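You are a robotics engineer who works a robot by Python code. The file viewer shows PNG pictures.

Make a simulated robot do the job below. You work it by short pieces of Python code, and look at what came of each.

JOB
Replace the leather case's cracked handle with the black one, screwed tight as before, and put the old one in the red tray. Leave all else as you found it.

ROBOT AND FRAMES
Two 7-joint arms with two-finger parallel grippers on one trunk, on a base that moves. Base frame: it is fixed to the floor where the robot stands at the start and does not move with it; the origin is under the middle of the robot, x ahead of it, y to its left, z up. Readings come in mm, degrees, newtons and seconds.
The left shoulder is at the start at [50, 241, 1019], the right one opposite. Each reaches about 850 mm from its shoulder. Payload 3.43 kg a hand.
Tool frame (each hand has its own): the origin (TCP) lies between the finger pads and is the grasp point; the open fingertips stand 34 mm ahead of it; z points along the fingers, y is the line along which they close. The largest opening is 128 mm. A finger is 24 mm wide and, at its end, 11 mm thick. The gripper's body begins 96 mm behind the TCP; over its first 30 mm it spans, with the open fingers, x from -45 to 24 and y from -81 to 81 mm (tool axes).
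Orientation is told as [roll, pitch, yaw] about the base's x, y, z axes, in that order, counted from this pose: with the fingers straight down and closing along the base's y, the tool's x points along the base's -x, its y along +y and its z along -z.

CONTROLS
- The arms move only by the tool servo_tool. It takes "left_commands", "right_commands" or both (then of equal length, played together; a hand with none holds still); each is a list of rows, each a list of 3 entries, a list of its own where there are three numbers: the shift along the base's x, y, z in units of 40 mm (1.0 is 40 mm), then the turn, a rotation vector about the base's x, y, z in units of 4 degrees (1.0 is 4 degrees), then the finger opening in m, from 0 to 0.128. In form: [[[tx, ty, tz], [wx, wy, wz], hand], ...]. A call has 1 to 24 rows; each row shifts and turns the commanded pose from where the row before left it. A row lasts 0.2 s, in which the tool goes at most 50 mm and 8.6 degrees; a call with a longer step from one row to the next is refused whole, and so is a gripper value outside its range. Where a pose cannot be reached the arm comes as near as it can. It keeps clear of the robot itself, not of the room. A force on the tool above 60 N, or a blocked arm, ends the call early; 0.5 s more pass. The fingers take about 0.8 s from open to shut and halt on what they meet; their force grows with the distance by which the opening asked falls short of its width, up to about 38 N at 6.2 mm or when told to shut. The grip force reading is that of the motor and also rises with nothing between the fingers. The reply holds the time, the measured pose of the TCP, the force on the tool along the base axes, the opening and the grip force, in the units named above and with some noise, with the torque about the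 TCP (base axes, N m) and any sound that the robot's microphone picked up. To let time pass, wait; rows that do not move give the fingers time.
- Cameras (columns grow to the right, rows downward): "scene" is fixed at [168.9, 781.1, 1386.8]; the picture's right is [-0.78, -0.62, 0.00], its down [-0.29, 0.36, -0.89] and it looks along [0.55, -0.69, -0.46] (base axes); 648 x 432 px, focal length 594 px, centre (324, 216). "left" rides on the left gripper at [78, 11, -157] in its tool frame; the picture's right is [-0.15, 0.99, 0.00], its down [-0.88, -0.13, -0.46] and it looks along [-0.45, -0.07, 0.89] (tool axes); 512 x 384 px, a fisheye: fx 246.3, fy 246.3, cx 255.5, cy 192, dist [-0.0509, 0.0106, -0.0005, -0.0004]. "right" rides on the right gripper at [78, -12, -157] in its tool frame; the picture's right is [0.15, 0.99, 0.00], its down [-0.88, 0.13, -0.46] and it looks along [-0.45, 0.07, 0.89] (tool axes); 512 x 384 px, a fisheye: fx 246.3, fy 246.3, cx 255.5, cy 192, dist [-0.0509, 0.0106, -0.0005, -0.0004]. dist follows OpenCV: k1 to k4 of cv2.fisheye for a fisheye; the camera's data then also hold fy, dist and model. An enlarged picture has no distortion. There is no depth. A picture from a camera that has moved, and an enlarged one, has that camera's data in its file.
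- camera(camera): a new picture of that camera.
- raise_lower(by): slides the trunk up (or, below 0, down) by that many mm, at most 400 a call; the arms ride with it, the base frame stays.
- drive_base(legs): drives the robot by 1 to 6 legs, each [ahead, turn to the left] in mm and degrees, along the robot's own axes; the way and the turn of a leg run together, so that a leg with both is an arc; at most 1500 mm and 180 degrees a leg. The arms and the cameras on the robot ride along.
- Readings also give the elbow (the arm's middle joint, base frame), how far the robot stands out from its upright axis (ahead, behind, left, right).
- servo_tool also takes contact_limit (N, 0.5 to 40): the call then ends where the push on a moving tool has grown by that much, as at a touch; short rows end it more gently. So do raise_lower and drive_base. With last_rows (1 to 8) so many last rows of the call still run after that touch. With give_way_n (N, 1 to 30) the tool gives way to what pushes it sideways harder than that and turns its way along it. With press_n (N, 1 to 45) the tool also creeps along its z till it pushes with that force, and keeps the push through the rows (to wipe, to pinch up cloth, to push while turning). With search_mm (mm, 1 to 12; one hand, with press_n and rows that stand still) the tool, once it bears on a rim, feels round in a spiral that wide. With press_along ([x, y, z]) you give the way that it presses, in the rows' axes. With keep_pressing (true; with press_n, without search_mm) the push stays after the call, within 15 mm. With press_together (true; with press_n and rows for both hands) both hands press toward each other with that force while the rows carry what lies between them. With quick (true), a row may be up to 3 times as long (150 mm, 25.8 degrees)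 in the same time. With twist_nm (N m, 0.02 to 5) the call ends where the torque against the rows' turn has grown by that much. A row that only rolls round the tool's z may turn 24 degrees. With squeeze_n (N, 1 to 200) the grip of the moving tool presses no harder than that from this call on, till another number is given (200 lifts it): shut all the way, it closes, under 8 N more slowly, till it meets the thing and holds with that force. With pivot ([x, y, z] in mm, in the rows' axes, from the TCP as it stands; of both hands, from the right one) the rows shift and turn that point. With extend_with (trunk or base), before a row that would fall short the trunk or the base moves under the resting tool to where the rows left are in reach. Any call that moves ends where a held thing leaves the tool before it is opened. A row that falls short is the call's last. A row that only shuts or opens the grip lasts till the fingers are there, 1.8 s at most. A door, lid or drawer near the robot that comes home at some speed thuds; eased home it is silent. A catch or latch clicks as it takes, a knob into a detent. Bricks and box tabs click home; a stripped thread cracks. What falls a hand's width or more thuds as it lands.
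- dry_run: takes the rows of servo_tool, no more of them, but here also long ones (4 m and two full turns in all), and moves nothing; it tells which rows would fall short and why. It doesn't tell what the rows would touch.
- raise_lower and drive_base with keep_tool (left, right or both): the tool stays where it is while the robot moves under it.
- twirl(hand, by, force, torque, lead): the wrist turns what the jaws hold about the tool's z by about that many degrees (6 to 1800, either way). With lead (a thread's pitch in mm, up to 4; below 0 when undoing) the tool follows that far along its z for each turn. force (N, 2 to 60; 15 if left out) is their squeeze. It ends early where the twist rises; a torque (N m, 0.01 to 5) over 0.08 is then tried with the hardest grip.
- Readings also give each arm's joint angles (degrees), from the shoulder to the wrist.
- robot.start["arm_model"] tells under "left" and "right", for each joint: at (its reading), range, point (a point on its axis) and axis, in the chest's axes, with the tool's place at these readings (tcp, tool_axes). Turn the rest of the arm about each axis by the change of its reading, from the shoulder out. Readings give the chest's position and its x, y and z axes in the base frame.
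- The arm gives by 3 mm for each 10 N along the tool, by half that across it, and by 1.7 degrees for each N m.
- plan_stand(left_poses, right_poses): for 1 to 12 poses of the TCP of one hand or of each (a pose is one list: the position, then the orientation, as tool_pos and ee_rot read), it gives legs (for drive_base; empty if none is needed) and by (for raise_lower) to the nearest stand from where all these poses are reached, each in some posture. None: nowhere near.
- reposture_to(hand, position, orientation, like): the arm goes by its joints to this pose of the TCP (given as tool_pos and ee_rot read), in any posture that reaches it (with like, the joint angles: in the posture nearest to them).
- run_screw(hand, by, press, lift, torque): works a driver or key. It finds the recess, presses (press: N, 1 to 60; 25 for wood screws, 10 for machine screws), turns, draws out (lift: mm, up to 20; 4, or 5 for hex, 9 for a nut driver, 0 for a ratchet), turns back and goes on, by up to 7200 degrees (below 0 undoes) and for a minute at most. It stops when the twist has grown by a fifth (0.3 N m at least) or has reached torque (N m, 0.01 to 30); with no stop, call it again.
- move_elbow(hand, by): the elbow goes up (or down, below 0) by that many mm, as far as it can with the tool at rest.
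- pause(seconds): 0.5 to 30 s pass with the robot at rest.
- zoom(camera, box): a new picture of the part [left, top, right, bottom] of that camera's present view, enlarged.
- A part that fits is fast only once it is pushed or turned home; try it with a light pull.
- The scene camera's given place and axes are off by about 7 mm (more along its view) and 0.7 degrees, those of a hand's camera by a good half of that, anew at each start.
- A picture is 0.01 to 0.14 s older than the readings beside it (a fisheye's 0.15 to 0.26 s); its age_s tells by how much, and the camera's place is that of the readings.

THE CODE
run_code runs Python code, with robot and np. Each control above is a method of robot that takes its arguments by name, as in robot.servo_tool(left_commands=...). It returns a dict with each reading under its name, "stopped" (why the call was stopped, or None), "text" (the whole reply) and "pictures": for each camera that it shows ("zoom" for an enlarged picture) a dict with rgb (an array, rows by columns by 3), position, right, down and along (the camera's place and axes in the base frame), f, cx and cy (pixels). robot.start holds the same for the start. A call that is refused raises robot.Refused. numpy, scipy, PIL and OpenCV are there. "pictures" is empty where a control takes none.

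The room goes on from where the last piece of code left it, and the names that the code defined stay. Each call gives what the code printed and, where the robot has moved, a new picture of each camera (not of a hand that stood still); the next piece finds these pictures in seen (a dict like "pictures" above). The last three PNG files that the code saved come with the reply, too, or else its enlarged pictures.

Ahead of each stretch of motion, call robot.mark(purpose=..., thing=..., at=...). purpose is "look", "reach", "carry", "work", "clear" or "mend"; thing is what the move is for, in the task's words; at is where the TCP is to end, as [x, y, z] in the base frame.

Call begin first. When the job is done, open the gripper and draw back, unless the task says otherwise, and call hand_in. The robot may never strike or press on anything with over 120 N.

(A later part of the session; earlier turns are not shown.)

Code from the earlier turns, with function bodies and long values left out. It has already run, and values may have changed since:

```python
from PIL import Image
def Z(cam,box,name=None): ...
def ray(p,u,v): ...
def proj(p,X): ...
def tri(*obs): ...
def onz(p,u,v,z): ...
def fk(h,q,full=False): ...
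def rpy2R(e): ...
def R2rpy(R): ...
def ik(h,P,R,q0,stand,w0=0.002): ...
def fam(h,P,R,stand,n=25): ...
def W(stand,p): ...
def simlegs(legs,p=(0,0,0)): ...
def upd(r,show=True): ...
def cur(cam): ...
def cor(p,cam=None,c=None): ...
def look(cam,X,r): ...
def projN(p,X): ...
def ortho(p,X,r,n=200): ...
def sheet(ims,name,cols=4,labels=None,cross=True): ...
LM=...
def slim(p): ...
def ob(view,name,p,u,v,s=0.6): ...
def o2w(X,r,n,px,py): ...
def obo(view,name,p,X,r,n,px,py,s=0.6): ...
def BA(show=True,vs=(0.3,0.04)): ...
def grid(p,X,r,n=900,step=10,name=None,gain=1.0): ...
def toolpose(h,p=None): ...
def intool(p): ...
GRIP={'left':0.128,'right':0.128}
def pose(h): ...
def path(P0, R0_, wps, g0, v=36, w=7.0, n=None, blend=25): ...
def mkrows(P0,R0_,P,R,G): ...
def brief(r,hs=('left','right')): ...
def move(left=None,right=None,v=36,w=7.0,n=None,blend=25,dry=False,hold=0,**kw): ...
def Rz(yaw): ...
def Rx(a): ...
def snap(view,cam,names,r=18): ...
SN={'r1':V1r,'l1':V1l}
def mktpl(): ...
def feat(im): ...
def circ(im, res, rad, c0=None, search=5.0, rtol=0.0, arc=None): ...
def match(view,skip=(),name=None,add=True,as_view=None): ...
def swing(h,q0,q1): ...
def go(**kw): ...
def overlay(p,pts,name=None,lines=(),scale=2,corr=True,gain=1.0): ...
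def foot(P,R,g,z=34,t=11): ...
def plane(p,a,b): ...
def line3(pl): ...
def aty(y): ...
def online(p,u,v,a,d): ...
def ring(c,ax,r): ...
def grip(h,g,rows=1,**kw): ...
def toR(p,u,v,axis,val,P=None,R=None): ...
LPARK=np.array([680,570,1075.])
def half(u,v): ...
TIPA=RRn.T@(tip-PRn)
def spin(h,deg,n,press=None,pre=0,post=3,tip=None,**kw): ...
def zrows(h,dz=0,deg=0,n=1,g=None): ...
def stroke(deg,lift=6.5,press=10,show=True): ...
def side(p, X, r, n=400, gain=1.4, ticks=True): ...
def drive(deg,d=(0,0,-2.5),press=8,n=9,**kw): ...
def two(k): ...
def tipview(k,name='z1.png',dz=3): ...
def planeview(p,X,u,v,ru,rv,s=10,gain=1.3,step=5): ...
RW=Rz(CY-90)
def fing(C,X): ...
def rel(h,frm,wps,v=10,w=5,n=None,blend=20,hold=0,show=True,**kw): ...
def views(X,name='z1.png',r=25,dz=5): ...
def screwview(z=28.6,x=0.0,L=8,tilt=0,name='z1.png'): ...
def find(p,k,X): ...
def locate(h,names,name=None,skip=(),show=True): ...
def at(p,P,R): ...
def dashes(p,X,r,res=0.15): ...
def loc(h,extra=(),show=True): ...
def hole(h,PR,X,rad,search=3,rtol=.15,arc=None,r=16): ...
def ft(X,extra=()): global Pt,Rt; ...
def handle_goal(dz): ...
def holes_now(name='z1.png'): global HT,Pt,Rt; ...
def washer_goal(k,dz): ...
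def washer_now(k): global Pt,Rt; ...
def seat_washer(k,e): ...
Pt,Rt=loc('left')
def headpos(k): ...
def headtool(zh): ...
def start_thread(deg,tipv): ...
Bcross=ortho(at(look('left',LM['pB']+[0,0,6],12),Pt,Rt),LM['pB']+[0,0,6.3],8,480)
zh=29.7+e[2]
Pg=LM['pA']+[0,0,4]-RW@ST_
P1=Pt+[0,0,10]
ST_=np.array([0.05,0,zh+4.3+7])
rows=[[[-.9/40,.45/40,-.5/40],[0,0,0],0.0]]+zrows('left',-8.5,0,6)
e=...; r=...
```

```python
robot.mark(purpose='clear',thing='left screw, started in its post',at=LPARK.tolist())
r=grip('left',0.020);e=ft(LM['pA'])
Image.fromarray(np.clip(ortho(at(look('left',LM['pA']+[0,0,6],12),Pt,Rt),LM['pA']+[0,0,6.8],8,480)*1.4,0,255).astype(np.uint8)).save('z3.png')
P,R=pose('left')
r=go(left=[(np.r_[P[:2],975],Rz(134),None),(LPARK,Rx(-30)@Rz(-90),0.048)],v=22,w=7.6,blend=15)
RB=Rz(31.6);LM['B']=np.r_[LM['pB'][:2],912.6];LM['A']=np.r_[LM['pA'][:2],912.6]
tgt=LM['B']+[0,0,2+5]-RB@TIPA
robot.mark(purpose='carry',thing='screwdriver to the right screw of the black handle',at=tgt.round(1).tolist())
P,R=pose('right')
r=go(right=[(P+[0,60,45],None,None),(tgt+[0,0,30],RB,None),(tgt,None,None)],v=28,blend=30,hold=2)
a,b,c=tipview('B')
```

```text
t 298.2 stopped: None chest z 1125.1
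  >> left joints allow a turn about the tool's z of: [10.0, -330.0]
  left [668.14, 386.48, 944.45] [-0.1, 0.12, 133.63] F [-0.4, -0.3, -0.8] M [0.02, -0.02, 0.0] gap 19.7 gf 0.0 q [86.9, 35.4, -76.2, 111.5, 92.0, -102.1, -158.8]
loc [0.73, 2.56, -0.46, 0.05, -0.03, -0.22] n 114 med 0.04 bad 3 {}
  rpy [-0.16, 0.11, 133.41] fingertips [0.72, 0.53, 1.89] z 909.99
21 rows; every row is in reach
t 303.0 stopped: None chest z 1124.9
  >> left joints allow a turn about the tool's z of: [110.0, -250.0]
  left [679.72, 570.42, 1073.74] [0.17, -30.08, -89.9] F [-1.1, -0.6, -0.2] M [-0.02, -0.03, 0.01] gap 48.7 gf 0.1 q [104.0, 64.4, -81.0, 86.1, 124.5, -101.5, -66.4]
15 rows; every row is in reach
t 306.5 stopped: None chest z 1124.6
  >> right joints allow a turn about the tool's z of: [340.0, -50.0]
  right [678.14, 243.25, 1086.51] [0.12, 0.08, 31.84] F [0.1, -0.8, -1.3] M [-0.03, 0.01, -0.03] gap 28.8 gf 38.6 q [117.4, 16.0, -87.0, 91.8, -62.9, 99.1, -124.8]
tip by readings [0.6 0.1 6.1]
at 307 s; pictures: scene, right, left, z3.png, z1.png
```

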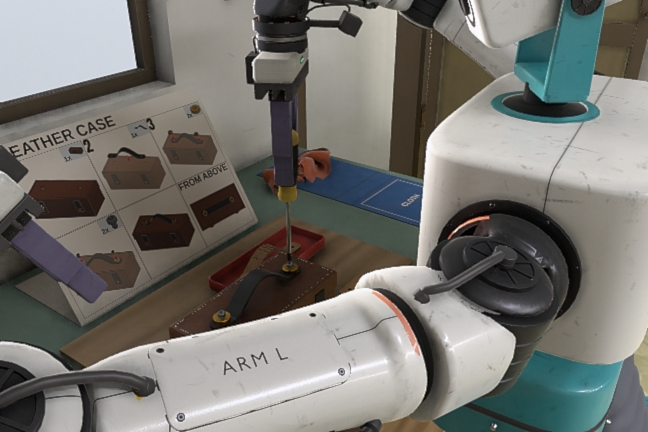

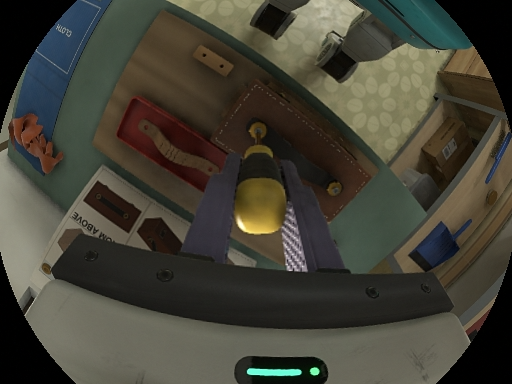

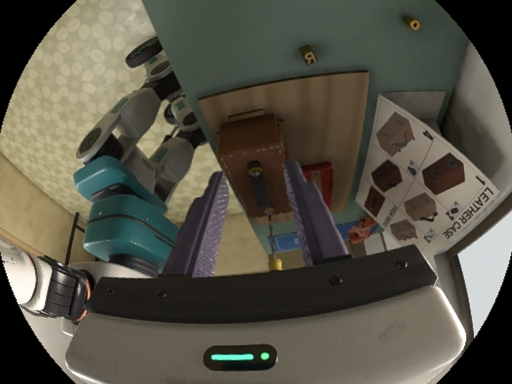

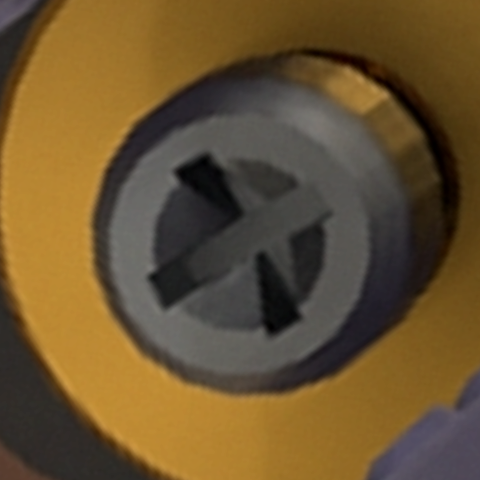

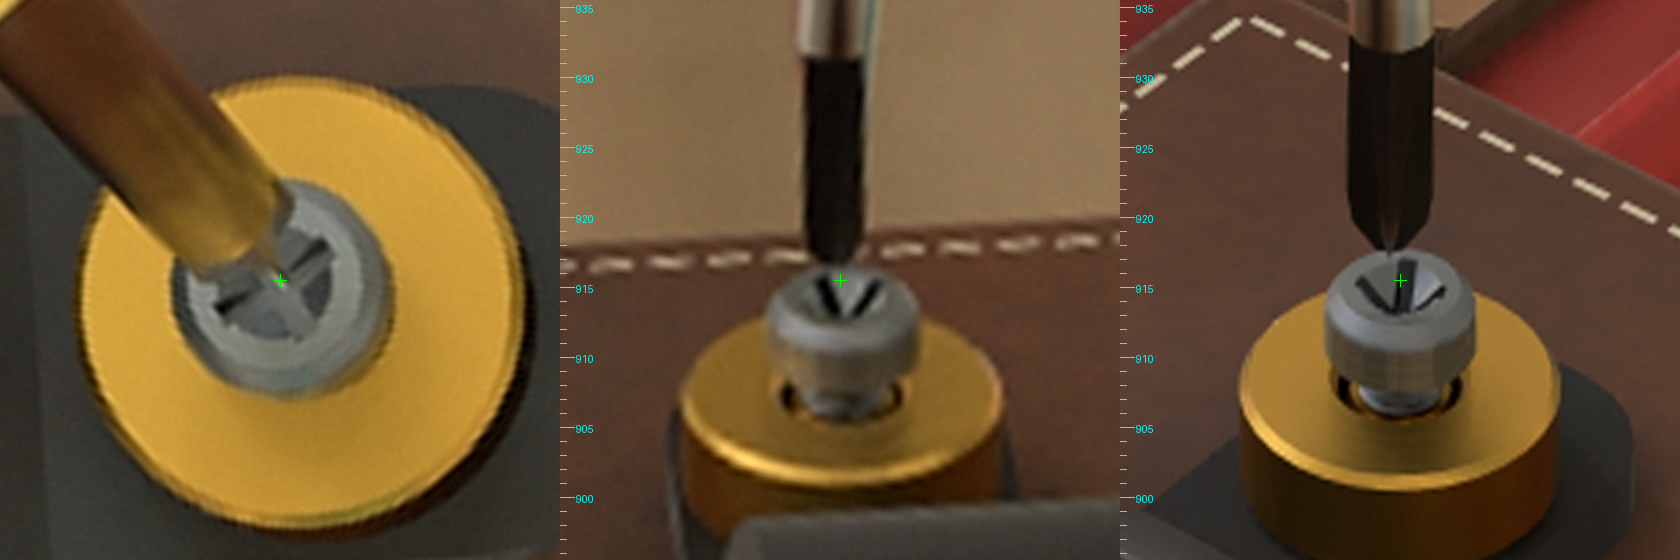

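```python
robot.mark(purpose='work',thing='tighten the right screw of the black handle',at=[677.8,243.2,1078])
def sv(k,r=12):
    cur('scene');return side(look('scene',LM[k],r*1.2),LM[k],r,480)
ims=[side(SN['s2']['B'],LM['B'],12,480),sv('B')]
r=drive(-180,(-0.6,-0.3,-4.5),twist_nm=0.15);ims+=[sv('B')]
assert not r['stopped']
r=stroke(-180,lift=7.5);ims+=[sv('B')]
r=drive(-180,(0,0,-4),twist_nm=0.15);ims+=[sv('B')]
assert not r['stopped']
r=stroke(-180,lift=7.5);ims+=[sv('B')]
sheet(ims,'z2.png',3,cross=False);tipview('B');
```

```text
t 309.6 stopped: None chest z 1124.6
  >> right joints allow a turn about the tool's z of: [160.0, -230.0]
  right [676.42, 243.09, 1080.5] [0.23, 0.33, -148.48] F [1.4, -0.4, 9.1] M [-0.04, -0.1, -0.01] gap 28.8 gf 38.0 q [135.6, 13.2, -110.1, 92.9, -46.3, 82.9, 45.5]
t 312.3 stopped: None chest z 1124.1
  >> right joints allow a turn about the tool's z of: [340.0, -50.0]
  right [677.46, 244.23, 1084.4] [0.16, 0.4, 31.6] F [0.4, 0.9, -0.5] M [-0.03, 0.0, 0.06] gap 28.8 gf 38.0 q [113.0, 15.5, -81.9, 91.7, -66.4, 102.9, -122.8]
t 315.2 stopped: None chest z 1124.1
  >> right joints allow a turn about the tool's z of: [160.0, -230.0]
  right [676.9, 244.07, 1079.85] [0.22, 0.22, -148.4] F [-0.2, 0.4, 8.0] M [0.04, -0.04, 0.0] gap 28.8 gf 38.0 q [129.9, 14.8, -103.1, 92.8, -52.0, 87.4, 49.4]
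t 317.9 stopped: None chest z 1123.9
  >> right joints allow a turn about the tool's z of: [340.0, -50.0]
  right [677.07, 242.98, 1085.44] [-0.31, 0.22, 31.68] F [0.1, 0.3, -0.9] M [-0.01, -0.02, -0.02] gap 28.8 gf 38.5 q [114.7, 15.4, -83.8, 91.9, -65.3, 101.6, -123.1]
tip by readings [-0.2 -1.5  5. ]
at 318 s; pictures: scene, z2.png, z1.png
```

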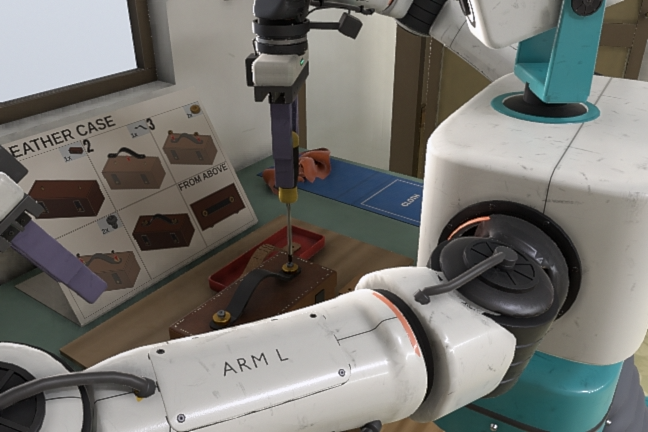

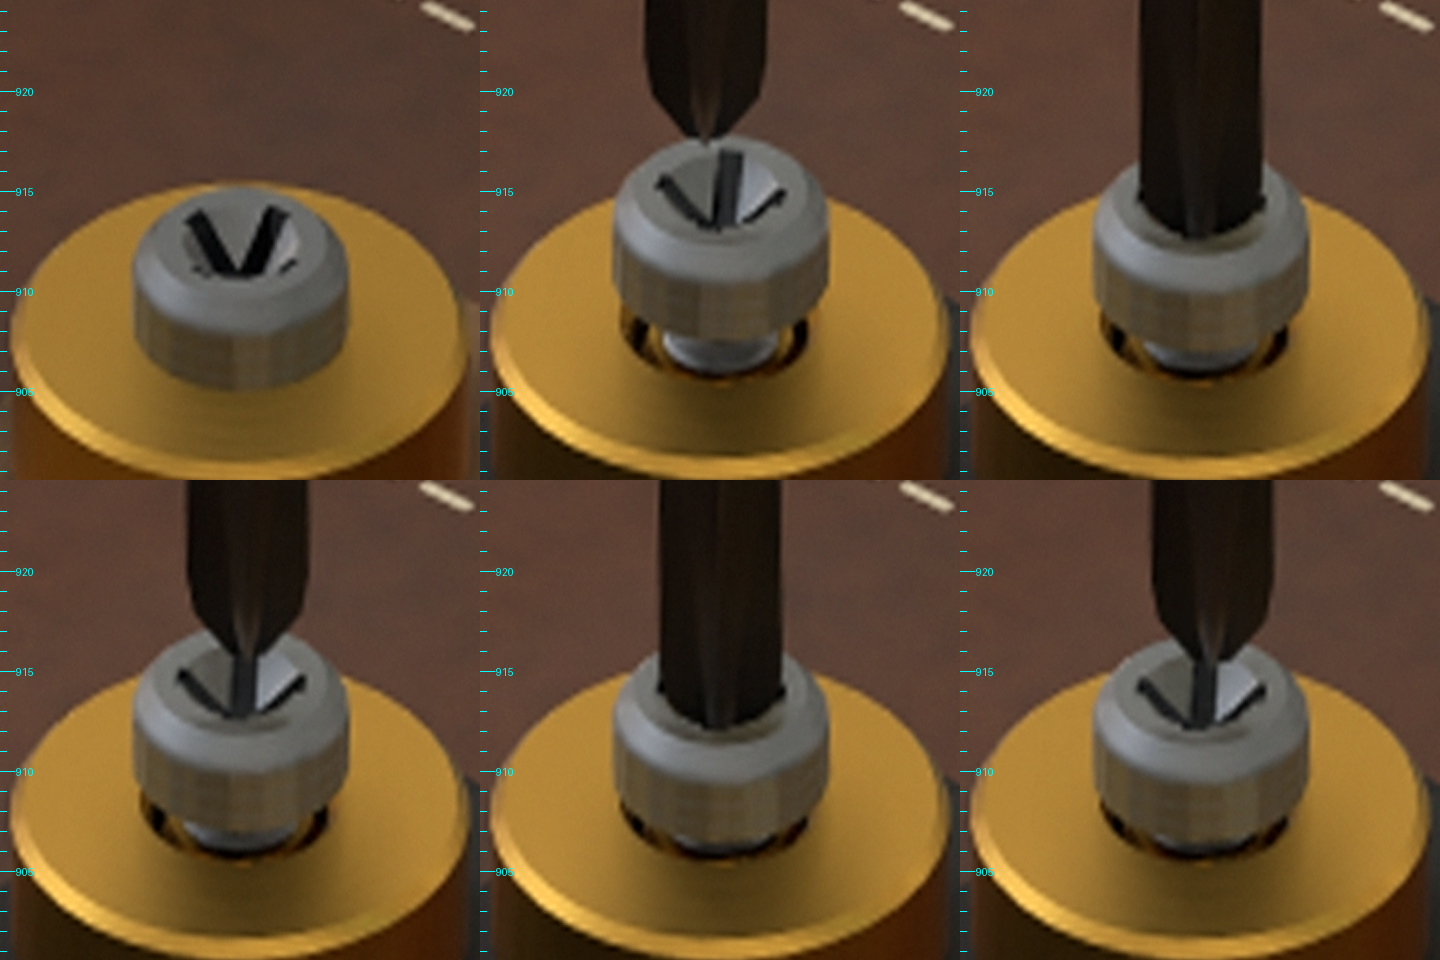

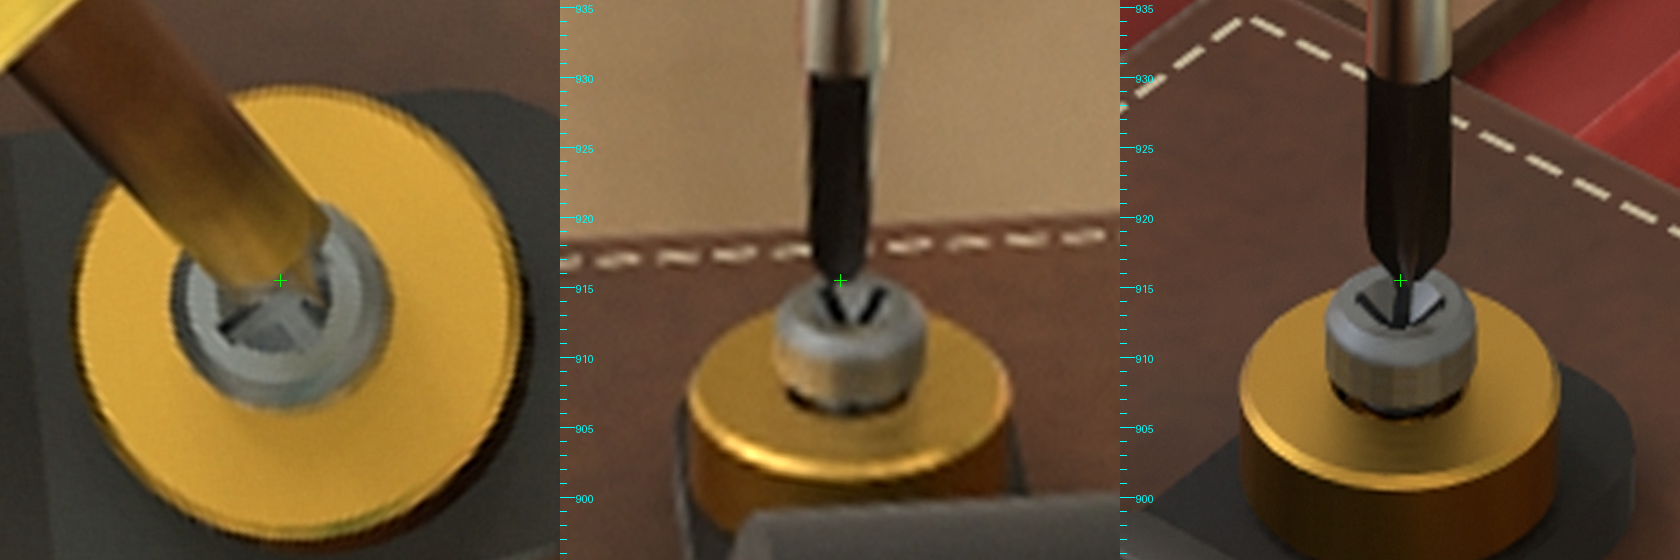

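```python
ims=[side(SN['s2']['B'],LM['B'],12,480)]
r=drive(-180,(-0.4,1.0,-4),twist_nm=0.15);ims+=[sv('B')]
assert not r['stopped']
r=stroke(-180,lift=7.5);ims+=[sv('B')]
r=drive(-180,(0,0,-4),twist_nm=0.15);ims+=[sv('B')]
assert not r['stopped']
r=stroke(-180,lift=7.5);ims+=[sv('B')]
sheet(ims,'z2.png',3,cross=False);tipview('B');
```

```text
t 320.7 stopped: None chest z 1125.8
  >> right joints allow a turn about the tool's z of: [160.0, -230.0]
  right [675.49, 242.08, 1079.04] [0.07, 0.51, -148.25] F [-0.6, -0.5, 7.7] M [-0.01, 0.01, 0.02] gap 28.8 gf 38.1 q [131.9, 14.7, -105.4, 93.5, -50.4, 85.5, 48.2]
t 323.4 stopped: None chest z 1124.3
  >> right joints allow a turn about the tool's z of: [340.0, -50.0]
  right [677.66, 243.53, 1084.36] [0.1, 0.12, 31.53] F [-0.1, 0.0, -0.6] M [0.03, -0.01, 0.02] gap 28.8 gf 37.8 q [113.2, 15.4, -82.1, 91.8, -66.4, 102.5, -122.7]
t 326.5 stopped: None chest z 1124.3
  >> right joints allow a turn about the tool's z of: [160.0, -230.0]
  right [677.07, 242.54, 1078.44] [0.03, 0.42, -148.45] F [0.9, -0.2, 8.2] M [-0.06, -0.05, 0.01] gap 28.8 gf 38.4 q [130.0, 15.0, -103.3, 93.1, -52.0, 87.0, 49.3]
t 329.1 stopped: None chest z 1124.7
  >> right joints allow a turn about the tool's z of: [340.0, -50.0]
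  right [676.29, 244.62, 1082.21] [0.08, 0.16, 31.43] F [-0.3, 0.0, -1.0] M [0.03, 0.02, 0.03] gap 28.8 gf 37.9 q [114.5, 15.6, -83.9, 92.2, -65.4, 101.1, -122.7]
tip by readings [-1.4  1.3  1.8]
at 329 s; pictures: scene, z2.png, z1.png
```

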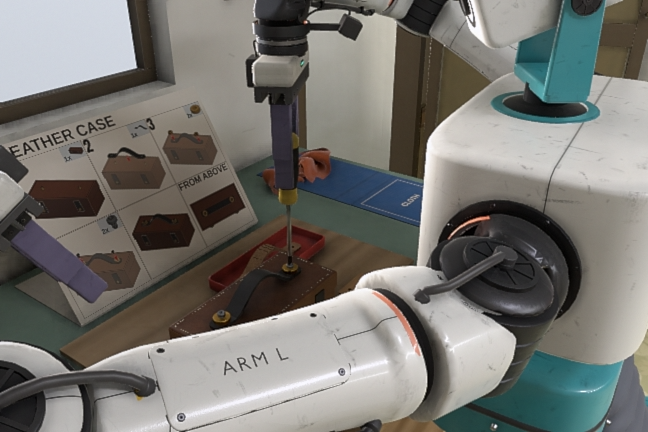

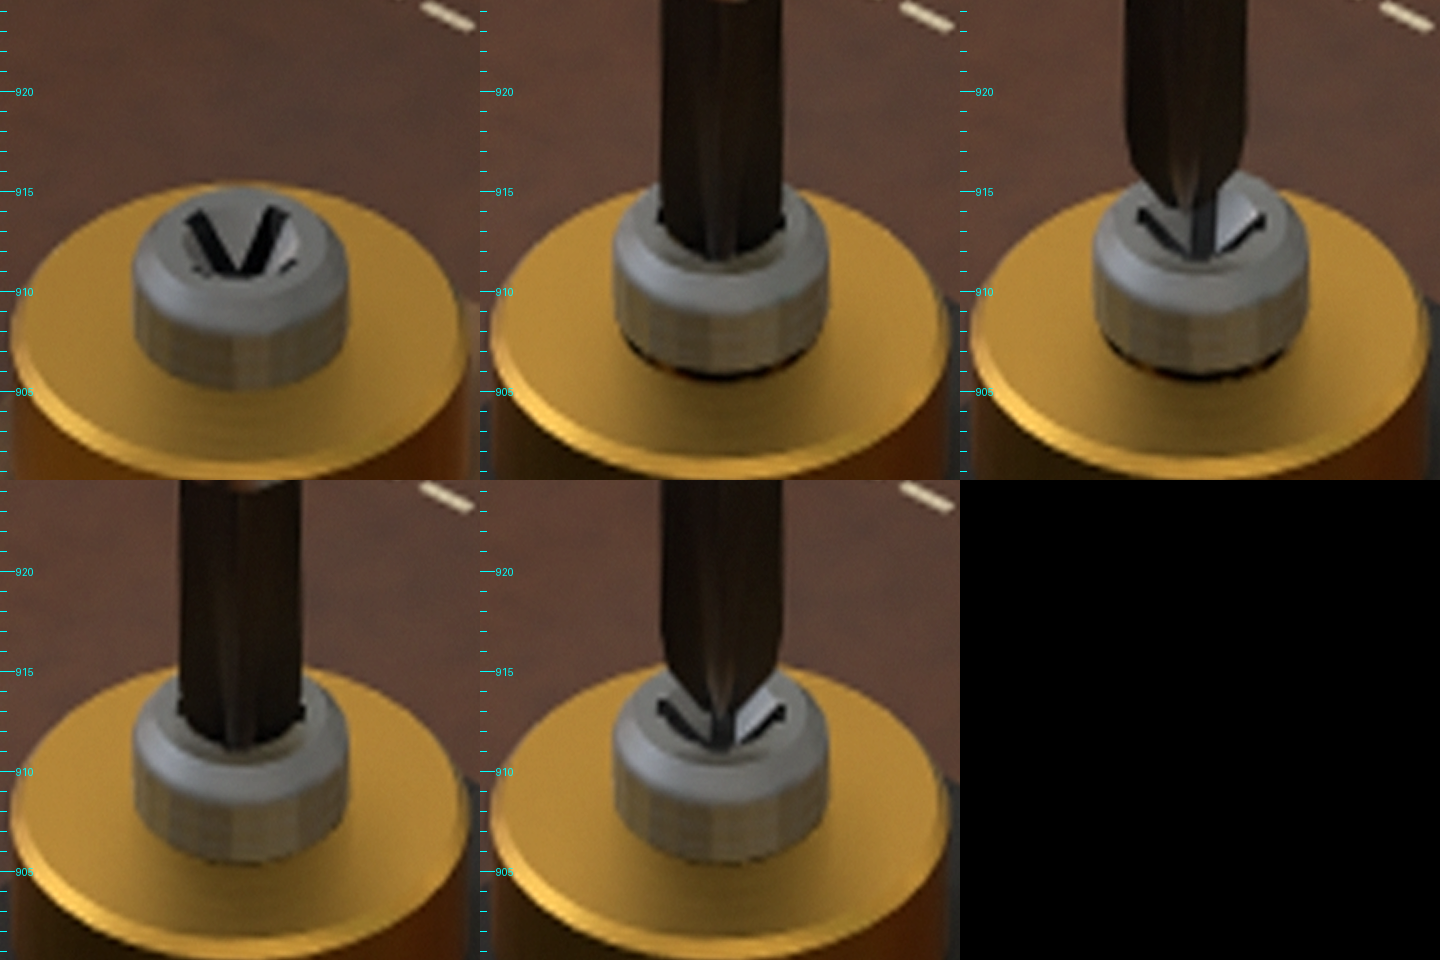

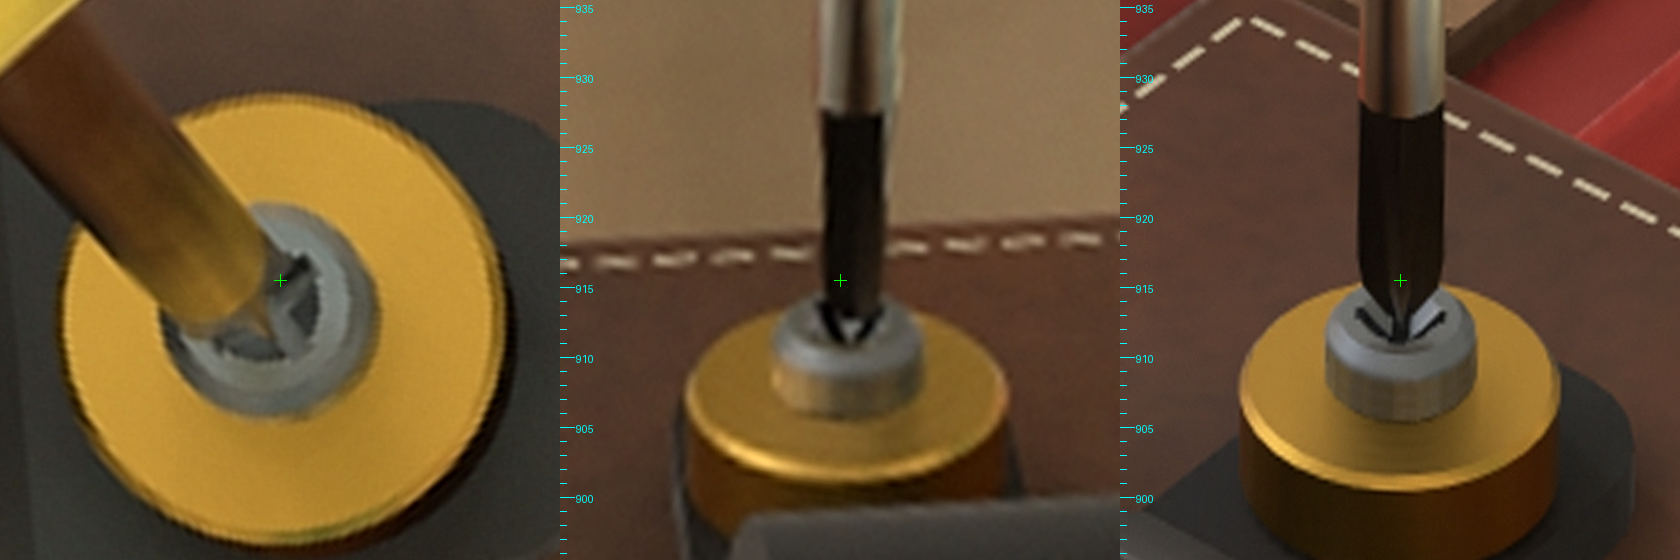

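```python
rows=[[[.3/40,-.2/40,-3/40],[0,0,0],0.0]]+zrows('right',0,0,2)+zrows('right',0,-84,6)+zrows('right',0,-90,15)
r=upd(robot.servo_tool(right_commands=rows,press_n=15,twist_nm=0.12,keep_pressing=True),False);brief(r,['right'])
sheet([side(SN['s2']['B'],LM['B'],12,480),sv('B')],'z2.png',3,cross=False)
```

```text
t 334.4 stopped: None chest z 1124.3
  >> right joints allow a turn about the tool's z of: [160.0, -220.0]
  right [677.77, 243.47, 1077.69] [0.19, 0.33, -142.47] F [-0.7, -0.6, 14.7] M [-0.18, 0.02, 0.02] gap 28.8 gf 37.9 q [131.0, 14.6, -104.6, 93.1, -51.2, 86.2, 42.8]
at 334 s; pictures: scene, right, z2.png
```

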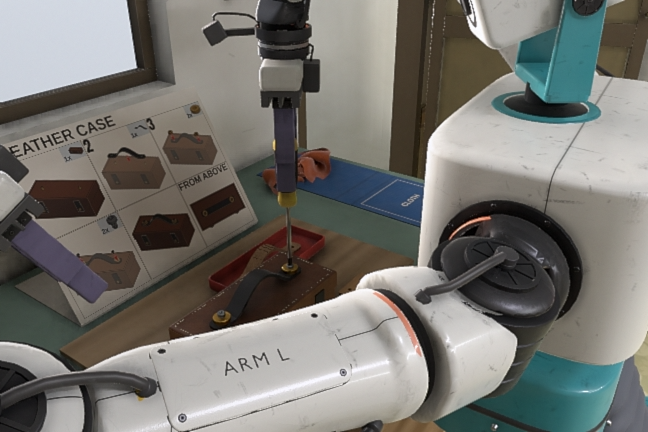

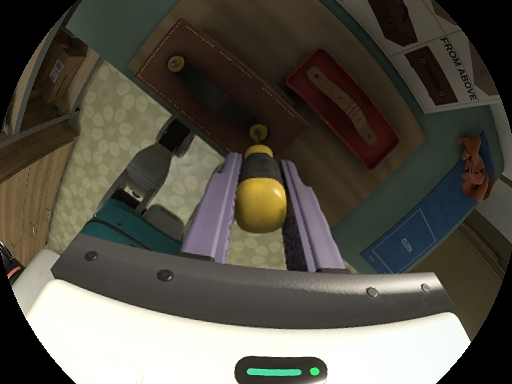

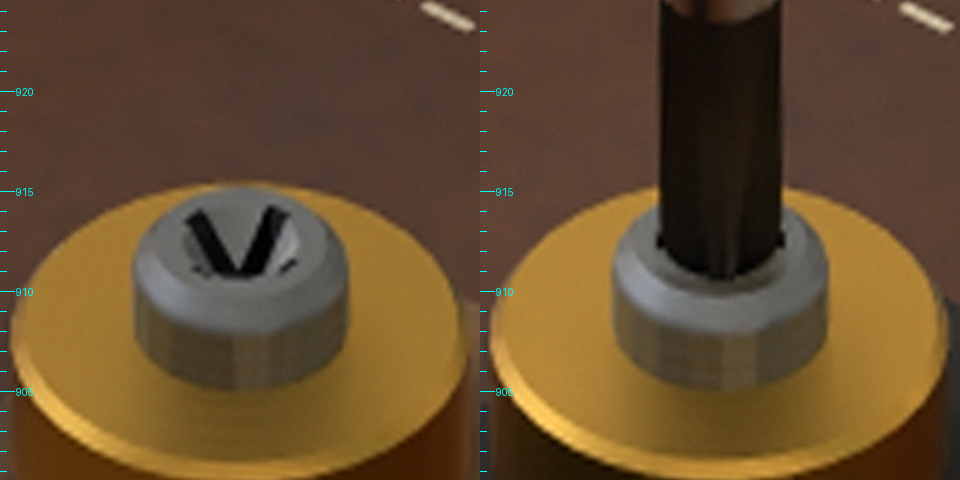

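```python
r=upd(robot.servo_tool(right_commands=zrows('right',0,-72,24),press_n=15,twist_nm=0.12,keep_pressing=True),False);brief(r,['right'])
sheet([side(SN['s2']['B'],LM['B'],12,480),sv('B')],'z2.png',3,cross=False)
```

```text
t 338.4 stopped: stopped in row 18 (right hand): the torque grew by the amount asked; the commanded pose is now the measured one chest z 1125.2
  >> right joints allow a turn about the tool's z of: [110.0, -270.0]
  >> stopped in row 18 (right hand): the torque grew by the amount asked; the commanded pose is now the measured one
  right [676.41, 243.32, 1078.4] [0.14, 0.69, 168.89] F [-0.7, -0.9, 0.2] M [0.05, 0.05, 0.0] gap 28.8 gf 37.9 q [137.5, 12.3, -112.3, 93.2, -44.6, 81.4, 87.3]
at 338 s; pictures: scene, right, z2.png
```

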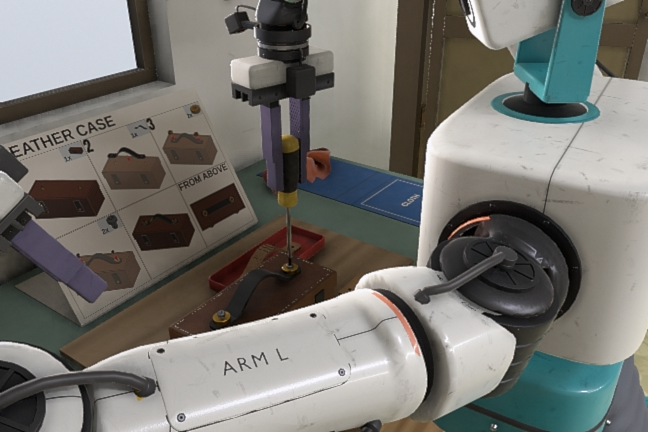

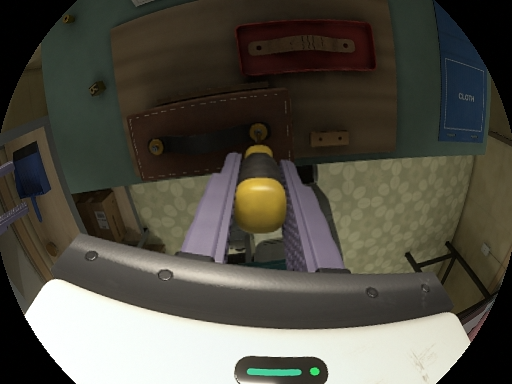

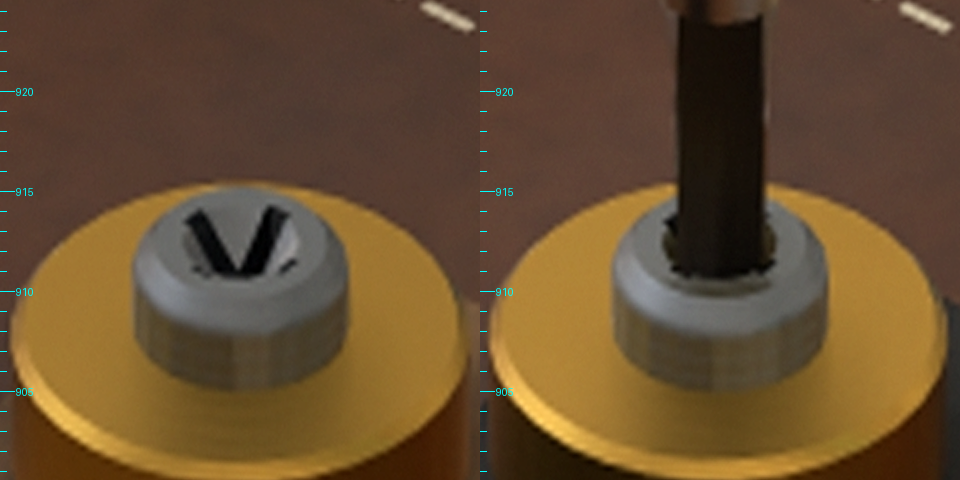

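```python
def snug(target=0.3,step=2.0,nmax=14,press=18):
    first=True
    for i in range(nmax):
        rows=(zrows('right',0,0,3) if first else [])+zrows('right',0,-step,1);first=False
        r=upd(robot.servo_tool(right_commands=rows,press_n=press,keep_pressing=True),False)
        ex=[l for l in r['text'].split('\n') if not l.startswith(('t:','left','right','trunk','robot x','stands','chest'))]
        print(r['t'],r['right_ee_rot'],r['right_tool_pos'],r['right_contact_force'],r['right_moment'],r['right_finger_gap'],ex)
        if r['stopped'] or r['right_moment'][2]>=target or ex:break
    return r
r=snug(0.28,nmax=8)
sheet([side(SN['s2']['B'],LM['B'],12,480),sv('B')],'z2.png',3,cross=False);tipview('B');
```

```text
339.6 [0.1, 0.5, 166.8] [677.0, 243.2, 1077.8] [-1.9, -1.1, 16.7] [-0.15, 0.18, 0.07] 28.8 []
340.1 [-0.1, 0.6, 164.9] [677.0, 242.8, 1077.8] [-0.4, -0.6, 17.2] [-0.14, 0.14, 0.07] 28.8 []
340.6 [0.2, 0.4, 162.9] [677.3, 244.0, 1078.5] [-1.4, -1.4, 16.3] [-0.18, 0.14, 0.1] 28.8 []
341.2 [0.0, 0.5, 160.9] [677.1, 244.5, 1077.2] [-0.2, -1.0, 16.8] [-0.21, 0.15, 0.08] 28.8 []
341.8 [0.0, 0.6, 159.2] [676.8, 244.4, 1077.2] [-1.0, -1.1, 16.8] [-0.16, 0.12, 0.15] 28.8 []
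342.4 [0.3, 0.4, 157.0] [677.6, 244.9, 1077.2] [-0.9, -0.6, 18.0] [-0.19, 0.11, 0.15] 28.8 []
342.9 [0.1, 0.6, 155.2] [677.2, 244.4, 1077.2] [-0.8, -0.6, 18.2] [-0.14, 0.1, 0.17] 28.8 []
343.4 [-0.3, 0.5, 153.4] [676.9, 244.0, 1077.2] [-1.8, 0.0, 16.1] [-0.14, 0.13, 0.24] 28.8 []
tip by readings [ 0.   0.8 -2.3]
at 343 s; pictures: scene, right, z2.png, z1.png
```

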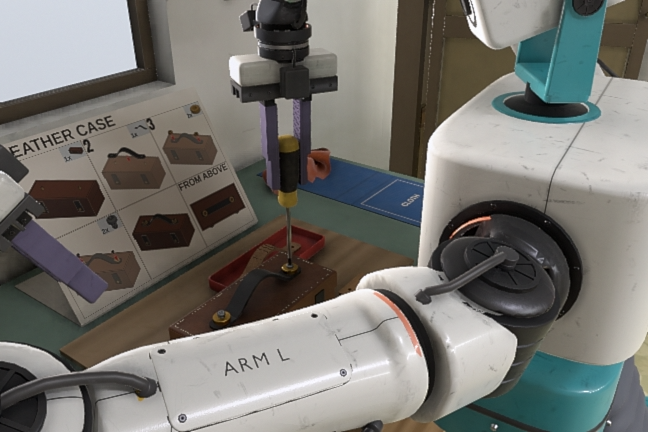

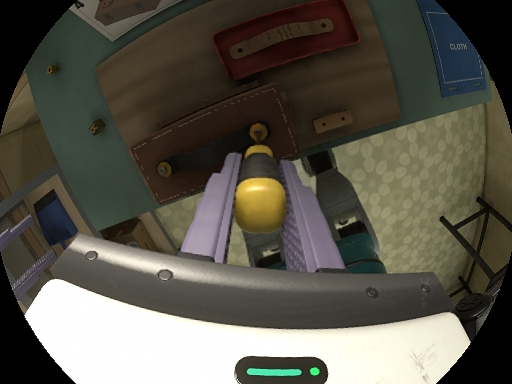

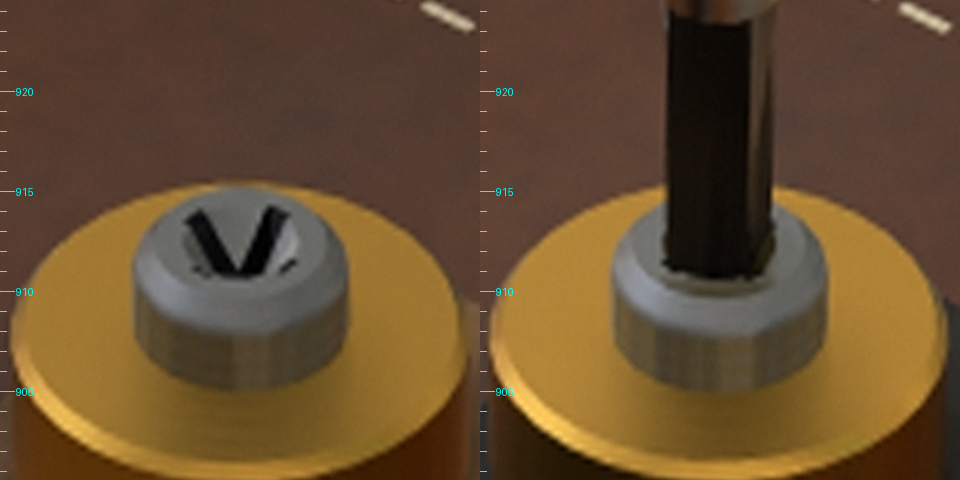

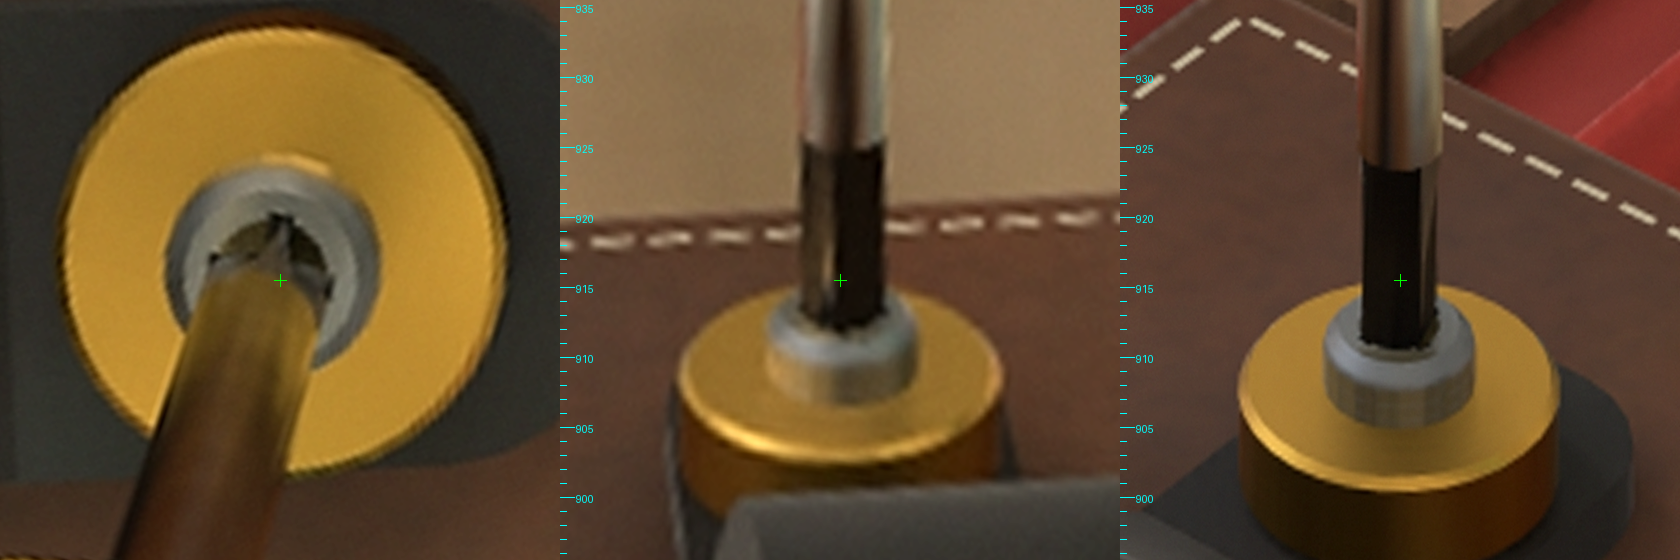

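```python
r=upd(robot.servo_tool(right_commands=zrows('right',0,-7,4)+zrows('right',0,0,2),press_n=20,keep_pressing=True),False);brief(r,['right'])
if 0.2<r['right_moment'][2]<0.3:
    r=upd(robot.servo_tool(right_commands=zrows('right',0,-4,2)+zrows('right',0,0,2),press_n=20,keep_pressing=True),False);brief(r,['right'])
sheet([side(SN['s2']['B'],LM['B'],12,480),sv('B')],'z2.png',3,cross=False);tipview('B');
```

```text
t 345.0 stopped: None chest z 1124.1
  >> right joints allow a turn about the tool's z of: [90.0, -300.0]
  right [677.25, 244.36, 1079.14] [0.17, 0.52, 146.11] F [-1.7, -1.8, 20.1] M [-0.18, 0.16, 0.27] gap 28.8 gf 38.2 q [140.3, 10.6, -116.4, 92.5, -40.8, 79.4, 107.1]
t 346.1 stopped: None chest z 1124.1
  >> right joints allow a turn about the tool's z of: [90.0, -300.0]
  right [676.45, 244.92, 1078.12] [-0.15, 0.49, 142.11] F [-1.1, -1.8, 18.6] M [-0.22, 0.14, 0.3] gap 28.8 gf 38.0 q [141.0, 10.6, -117.1, 93.0, -40.2, 78.6, 110.7]
tip by readings [-0.   1.8 -2.3]
at 346 s; pictures: scene, right, z2.png, z1.png
```

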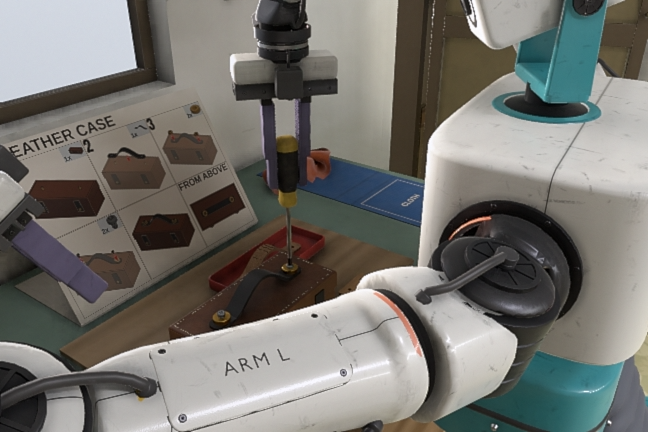

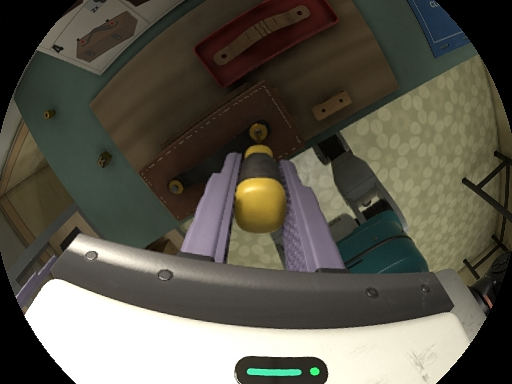

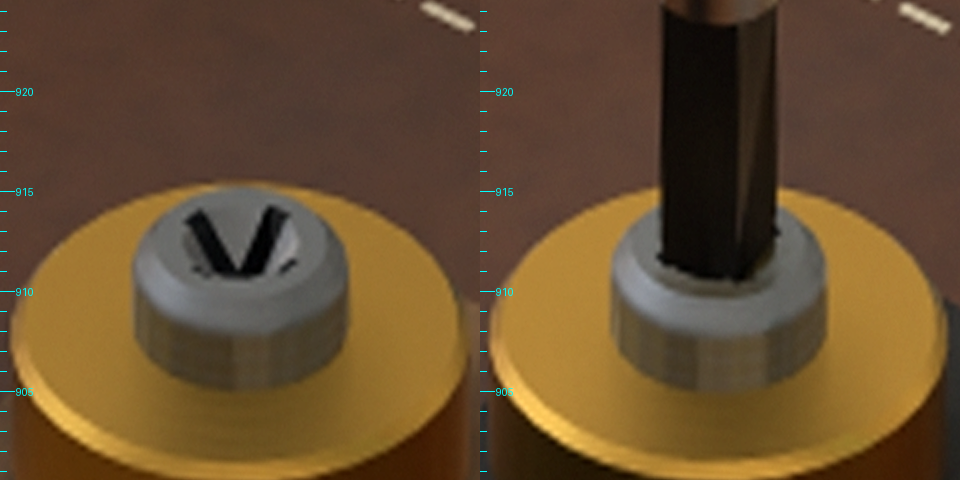

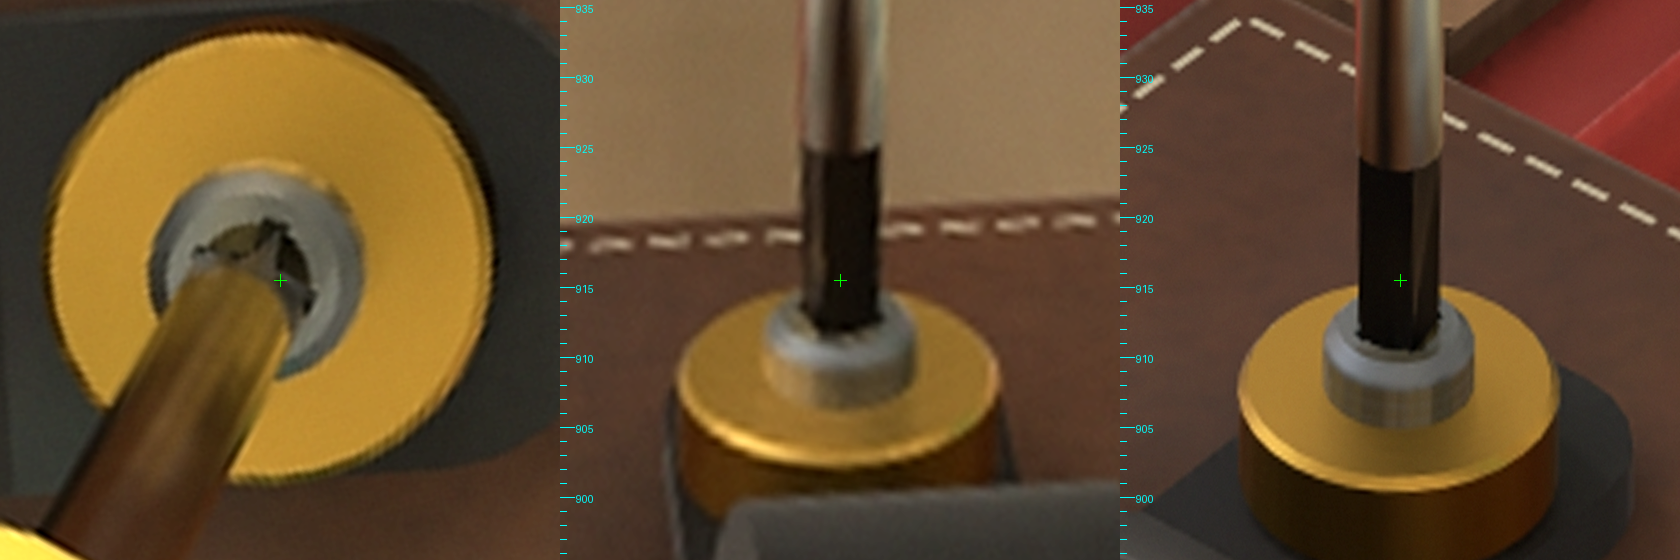

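```python
RA=Rz(29.5);tgt=LM['A']+[0,0,2.5+4]-RA@TIPA
robot.mark(purpose='carry',thing='screwdriver to the left screw of the black handle',at=tgt.round(1).tolist())
r=upd(robot.servo_tool(right_commands=zrows('right',2,5,1)+zrows('right',18,0,2)),False);brief(r,['right'])
P,R=pose('right');zt=1125
wps=[(np.r_[P[:2],zt],Rz(-180),None),(np.r_[(P[:2]+tgt[:2])/2,zt+4],Rz(-90),None),(np.r_[tgt[:2],zt],Rz(0),None),(tgt,RA,None)]
r=go(right=wps,v=20,w=13,blend=20,hold=2,quick=True)
a,b,c=tipview('A')
sheet([side(SN['s2']['B'],LM['B'],12,480),sv('B'),side(SN['s2']['A'],LM['A'],12,480),sv('A')],'z2.png',2,cross=False)
print(robot.dry_run(right_commands=zrows('right',-6,0,1)+zrows('right',0,-180,9))['text'])
```

```text
t 347.0 stopped: None chest z 1124.6
  >> right joints allow a turn about the tool's z of: [90.0, -290.0]
  right [677.32, 244.02, 1091.08] [0.05, 0.54, 146.74] F [0.6, -0.4, -1.7] M [-0.01, 0.01, 0.0] gap 28.8 gf 38.0 q [140.9, 11.0, -115.4, 91.6, -40.3, 81.2, 106.2]
21 rows; every row is in reach
t 351.8 stopped: None chest z 1124.8
  >> right joints allow a turn about the tool's z of: [180.0, -50.0]
  right [667.3, 387.91, 1083.59] [-0.18, -0.02, 29.41] F [-0.5, 0.6, -0.4] M [0.04, 0.01, -0.03] gap 28.8 gf 38.2 q [114.4, -12.2, -83.5, 61.5, -69.1, 102.0, -123.7]
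tip by readings [-0.1 -1.2  3.2]
every row is in reach
at 352 s; pictures: scene, right, z1.png, z2.png
```

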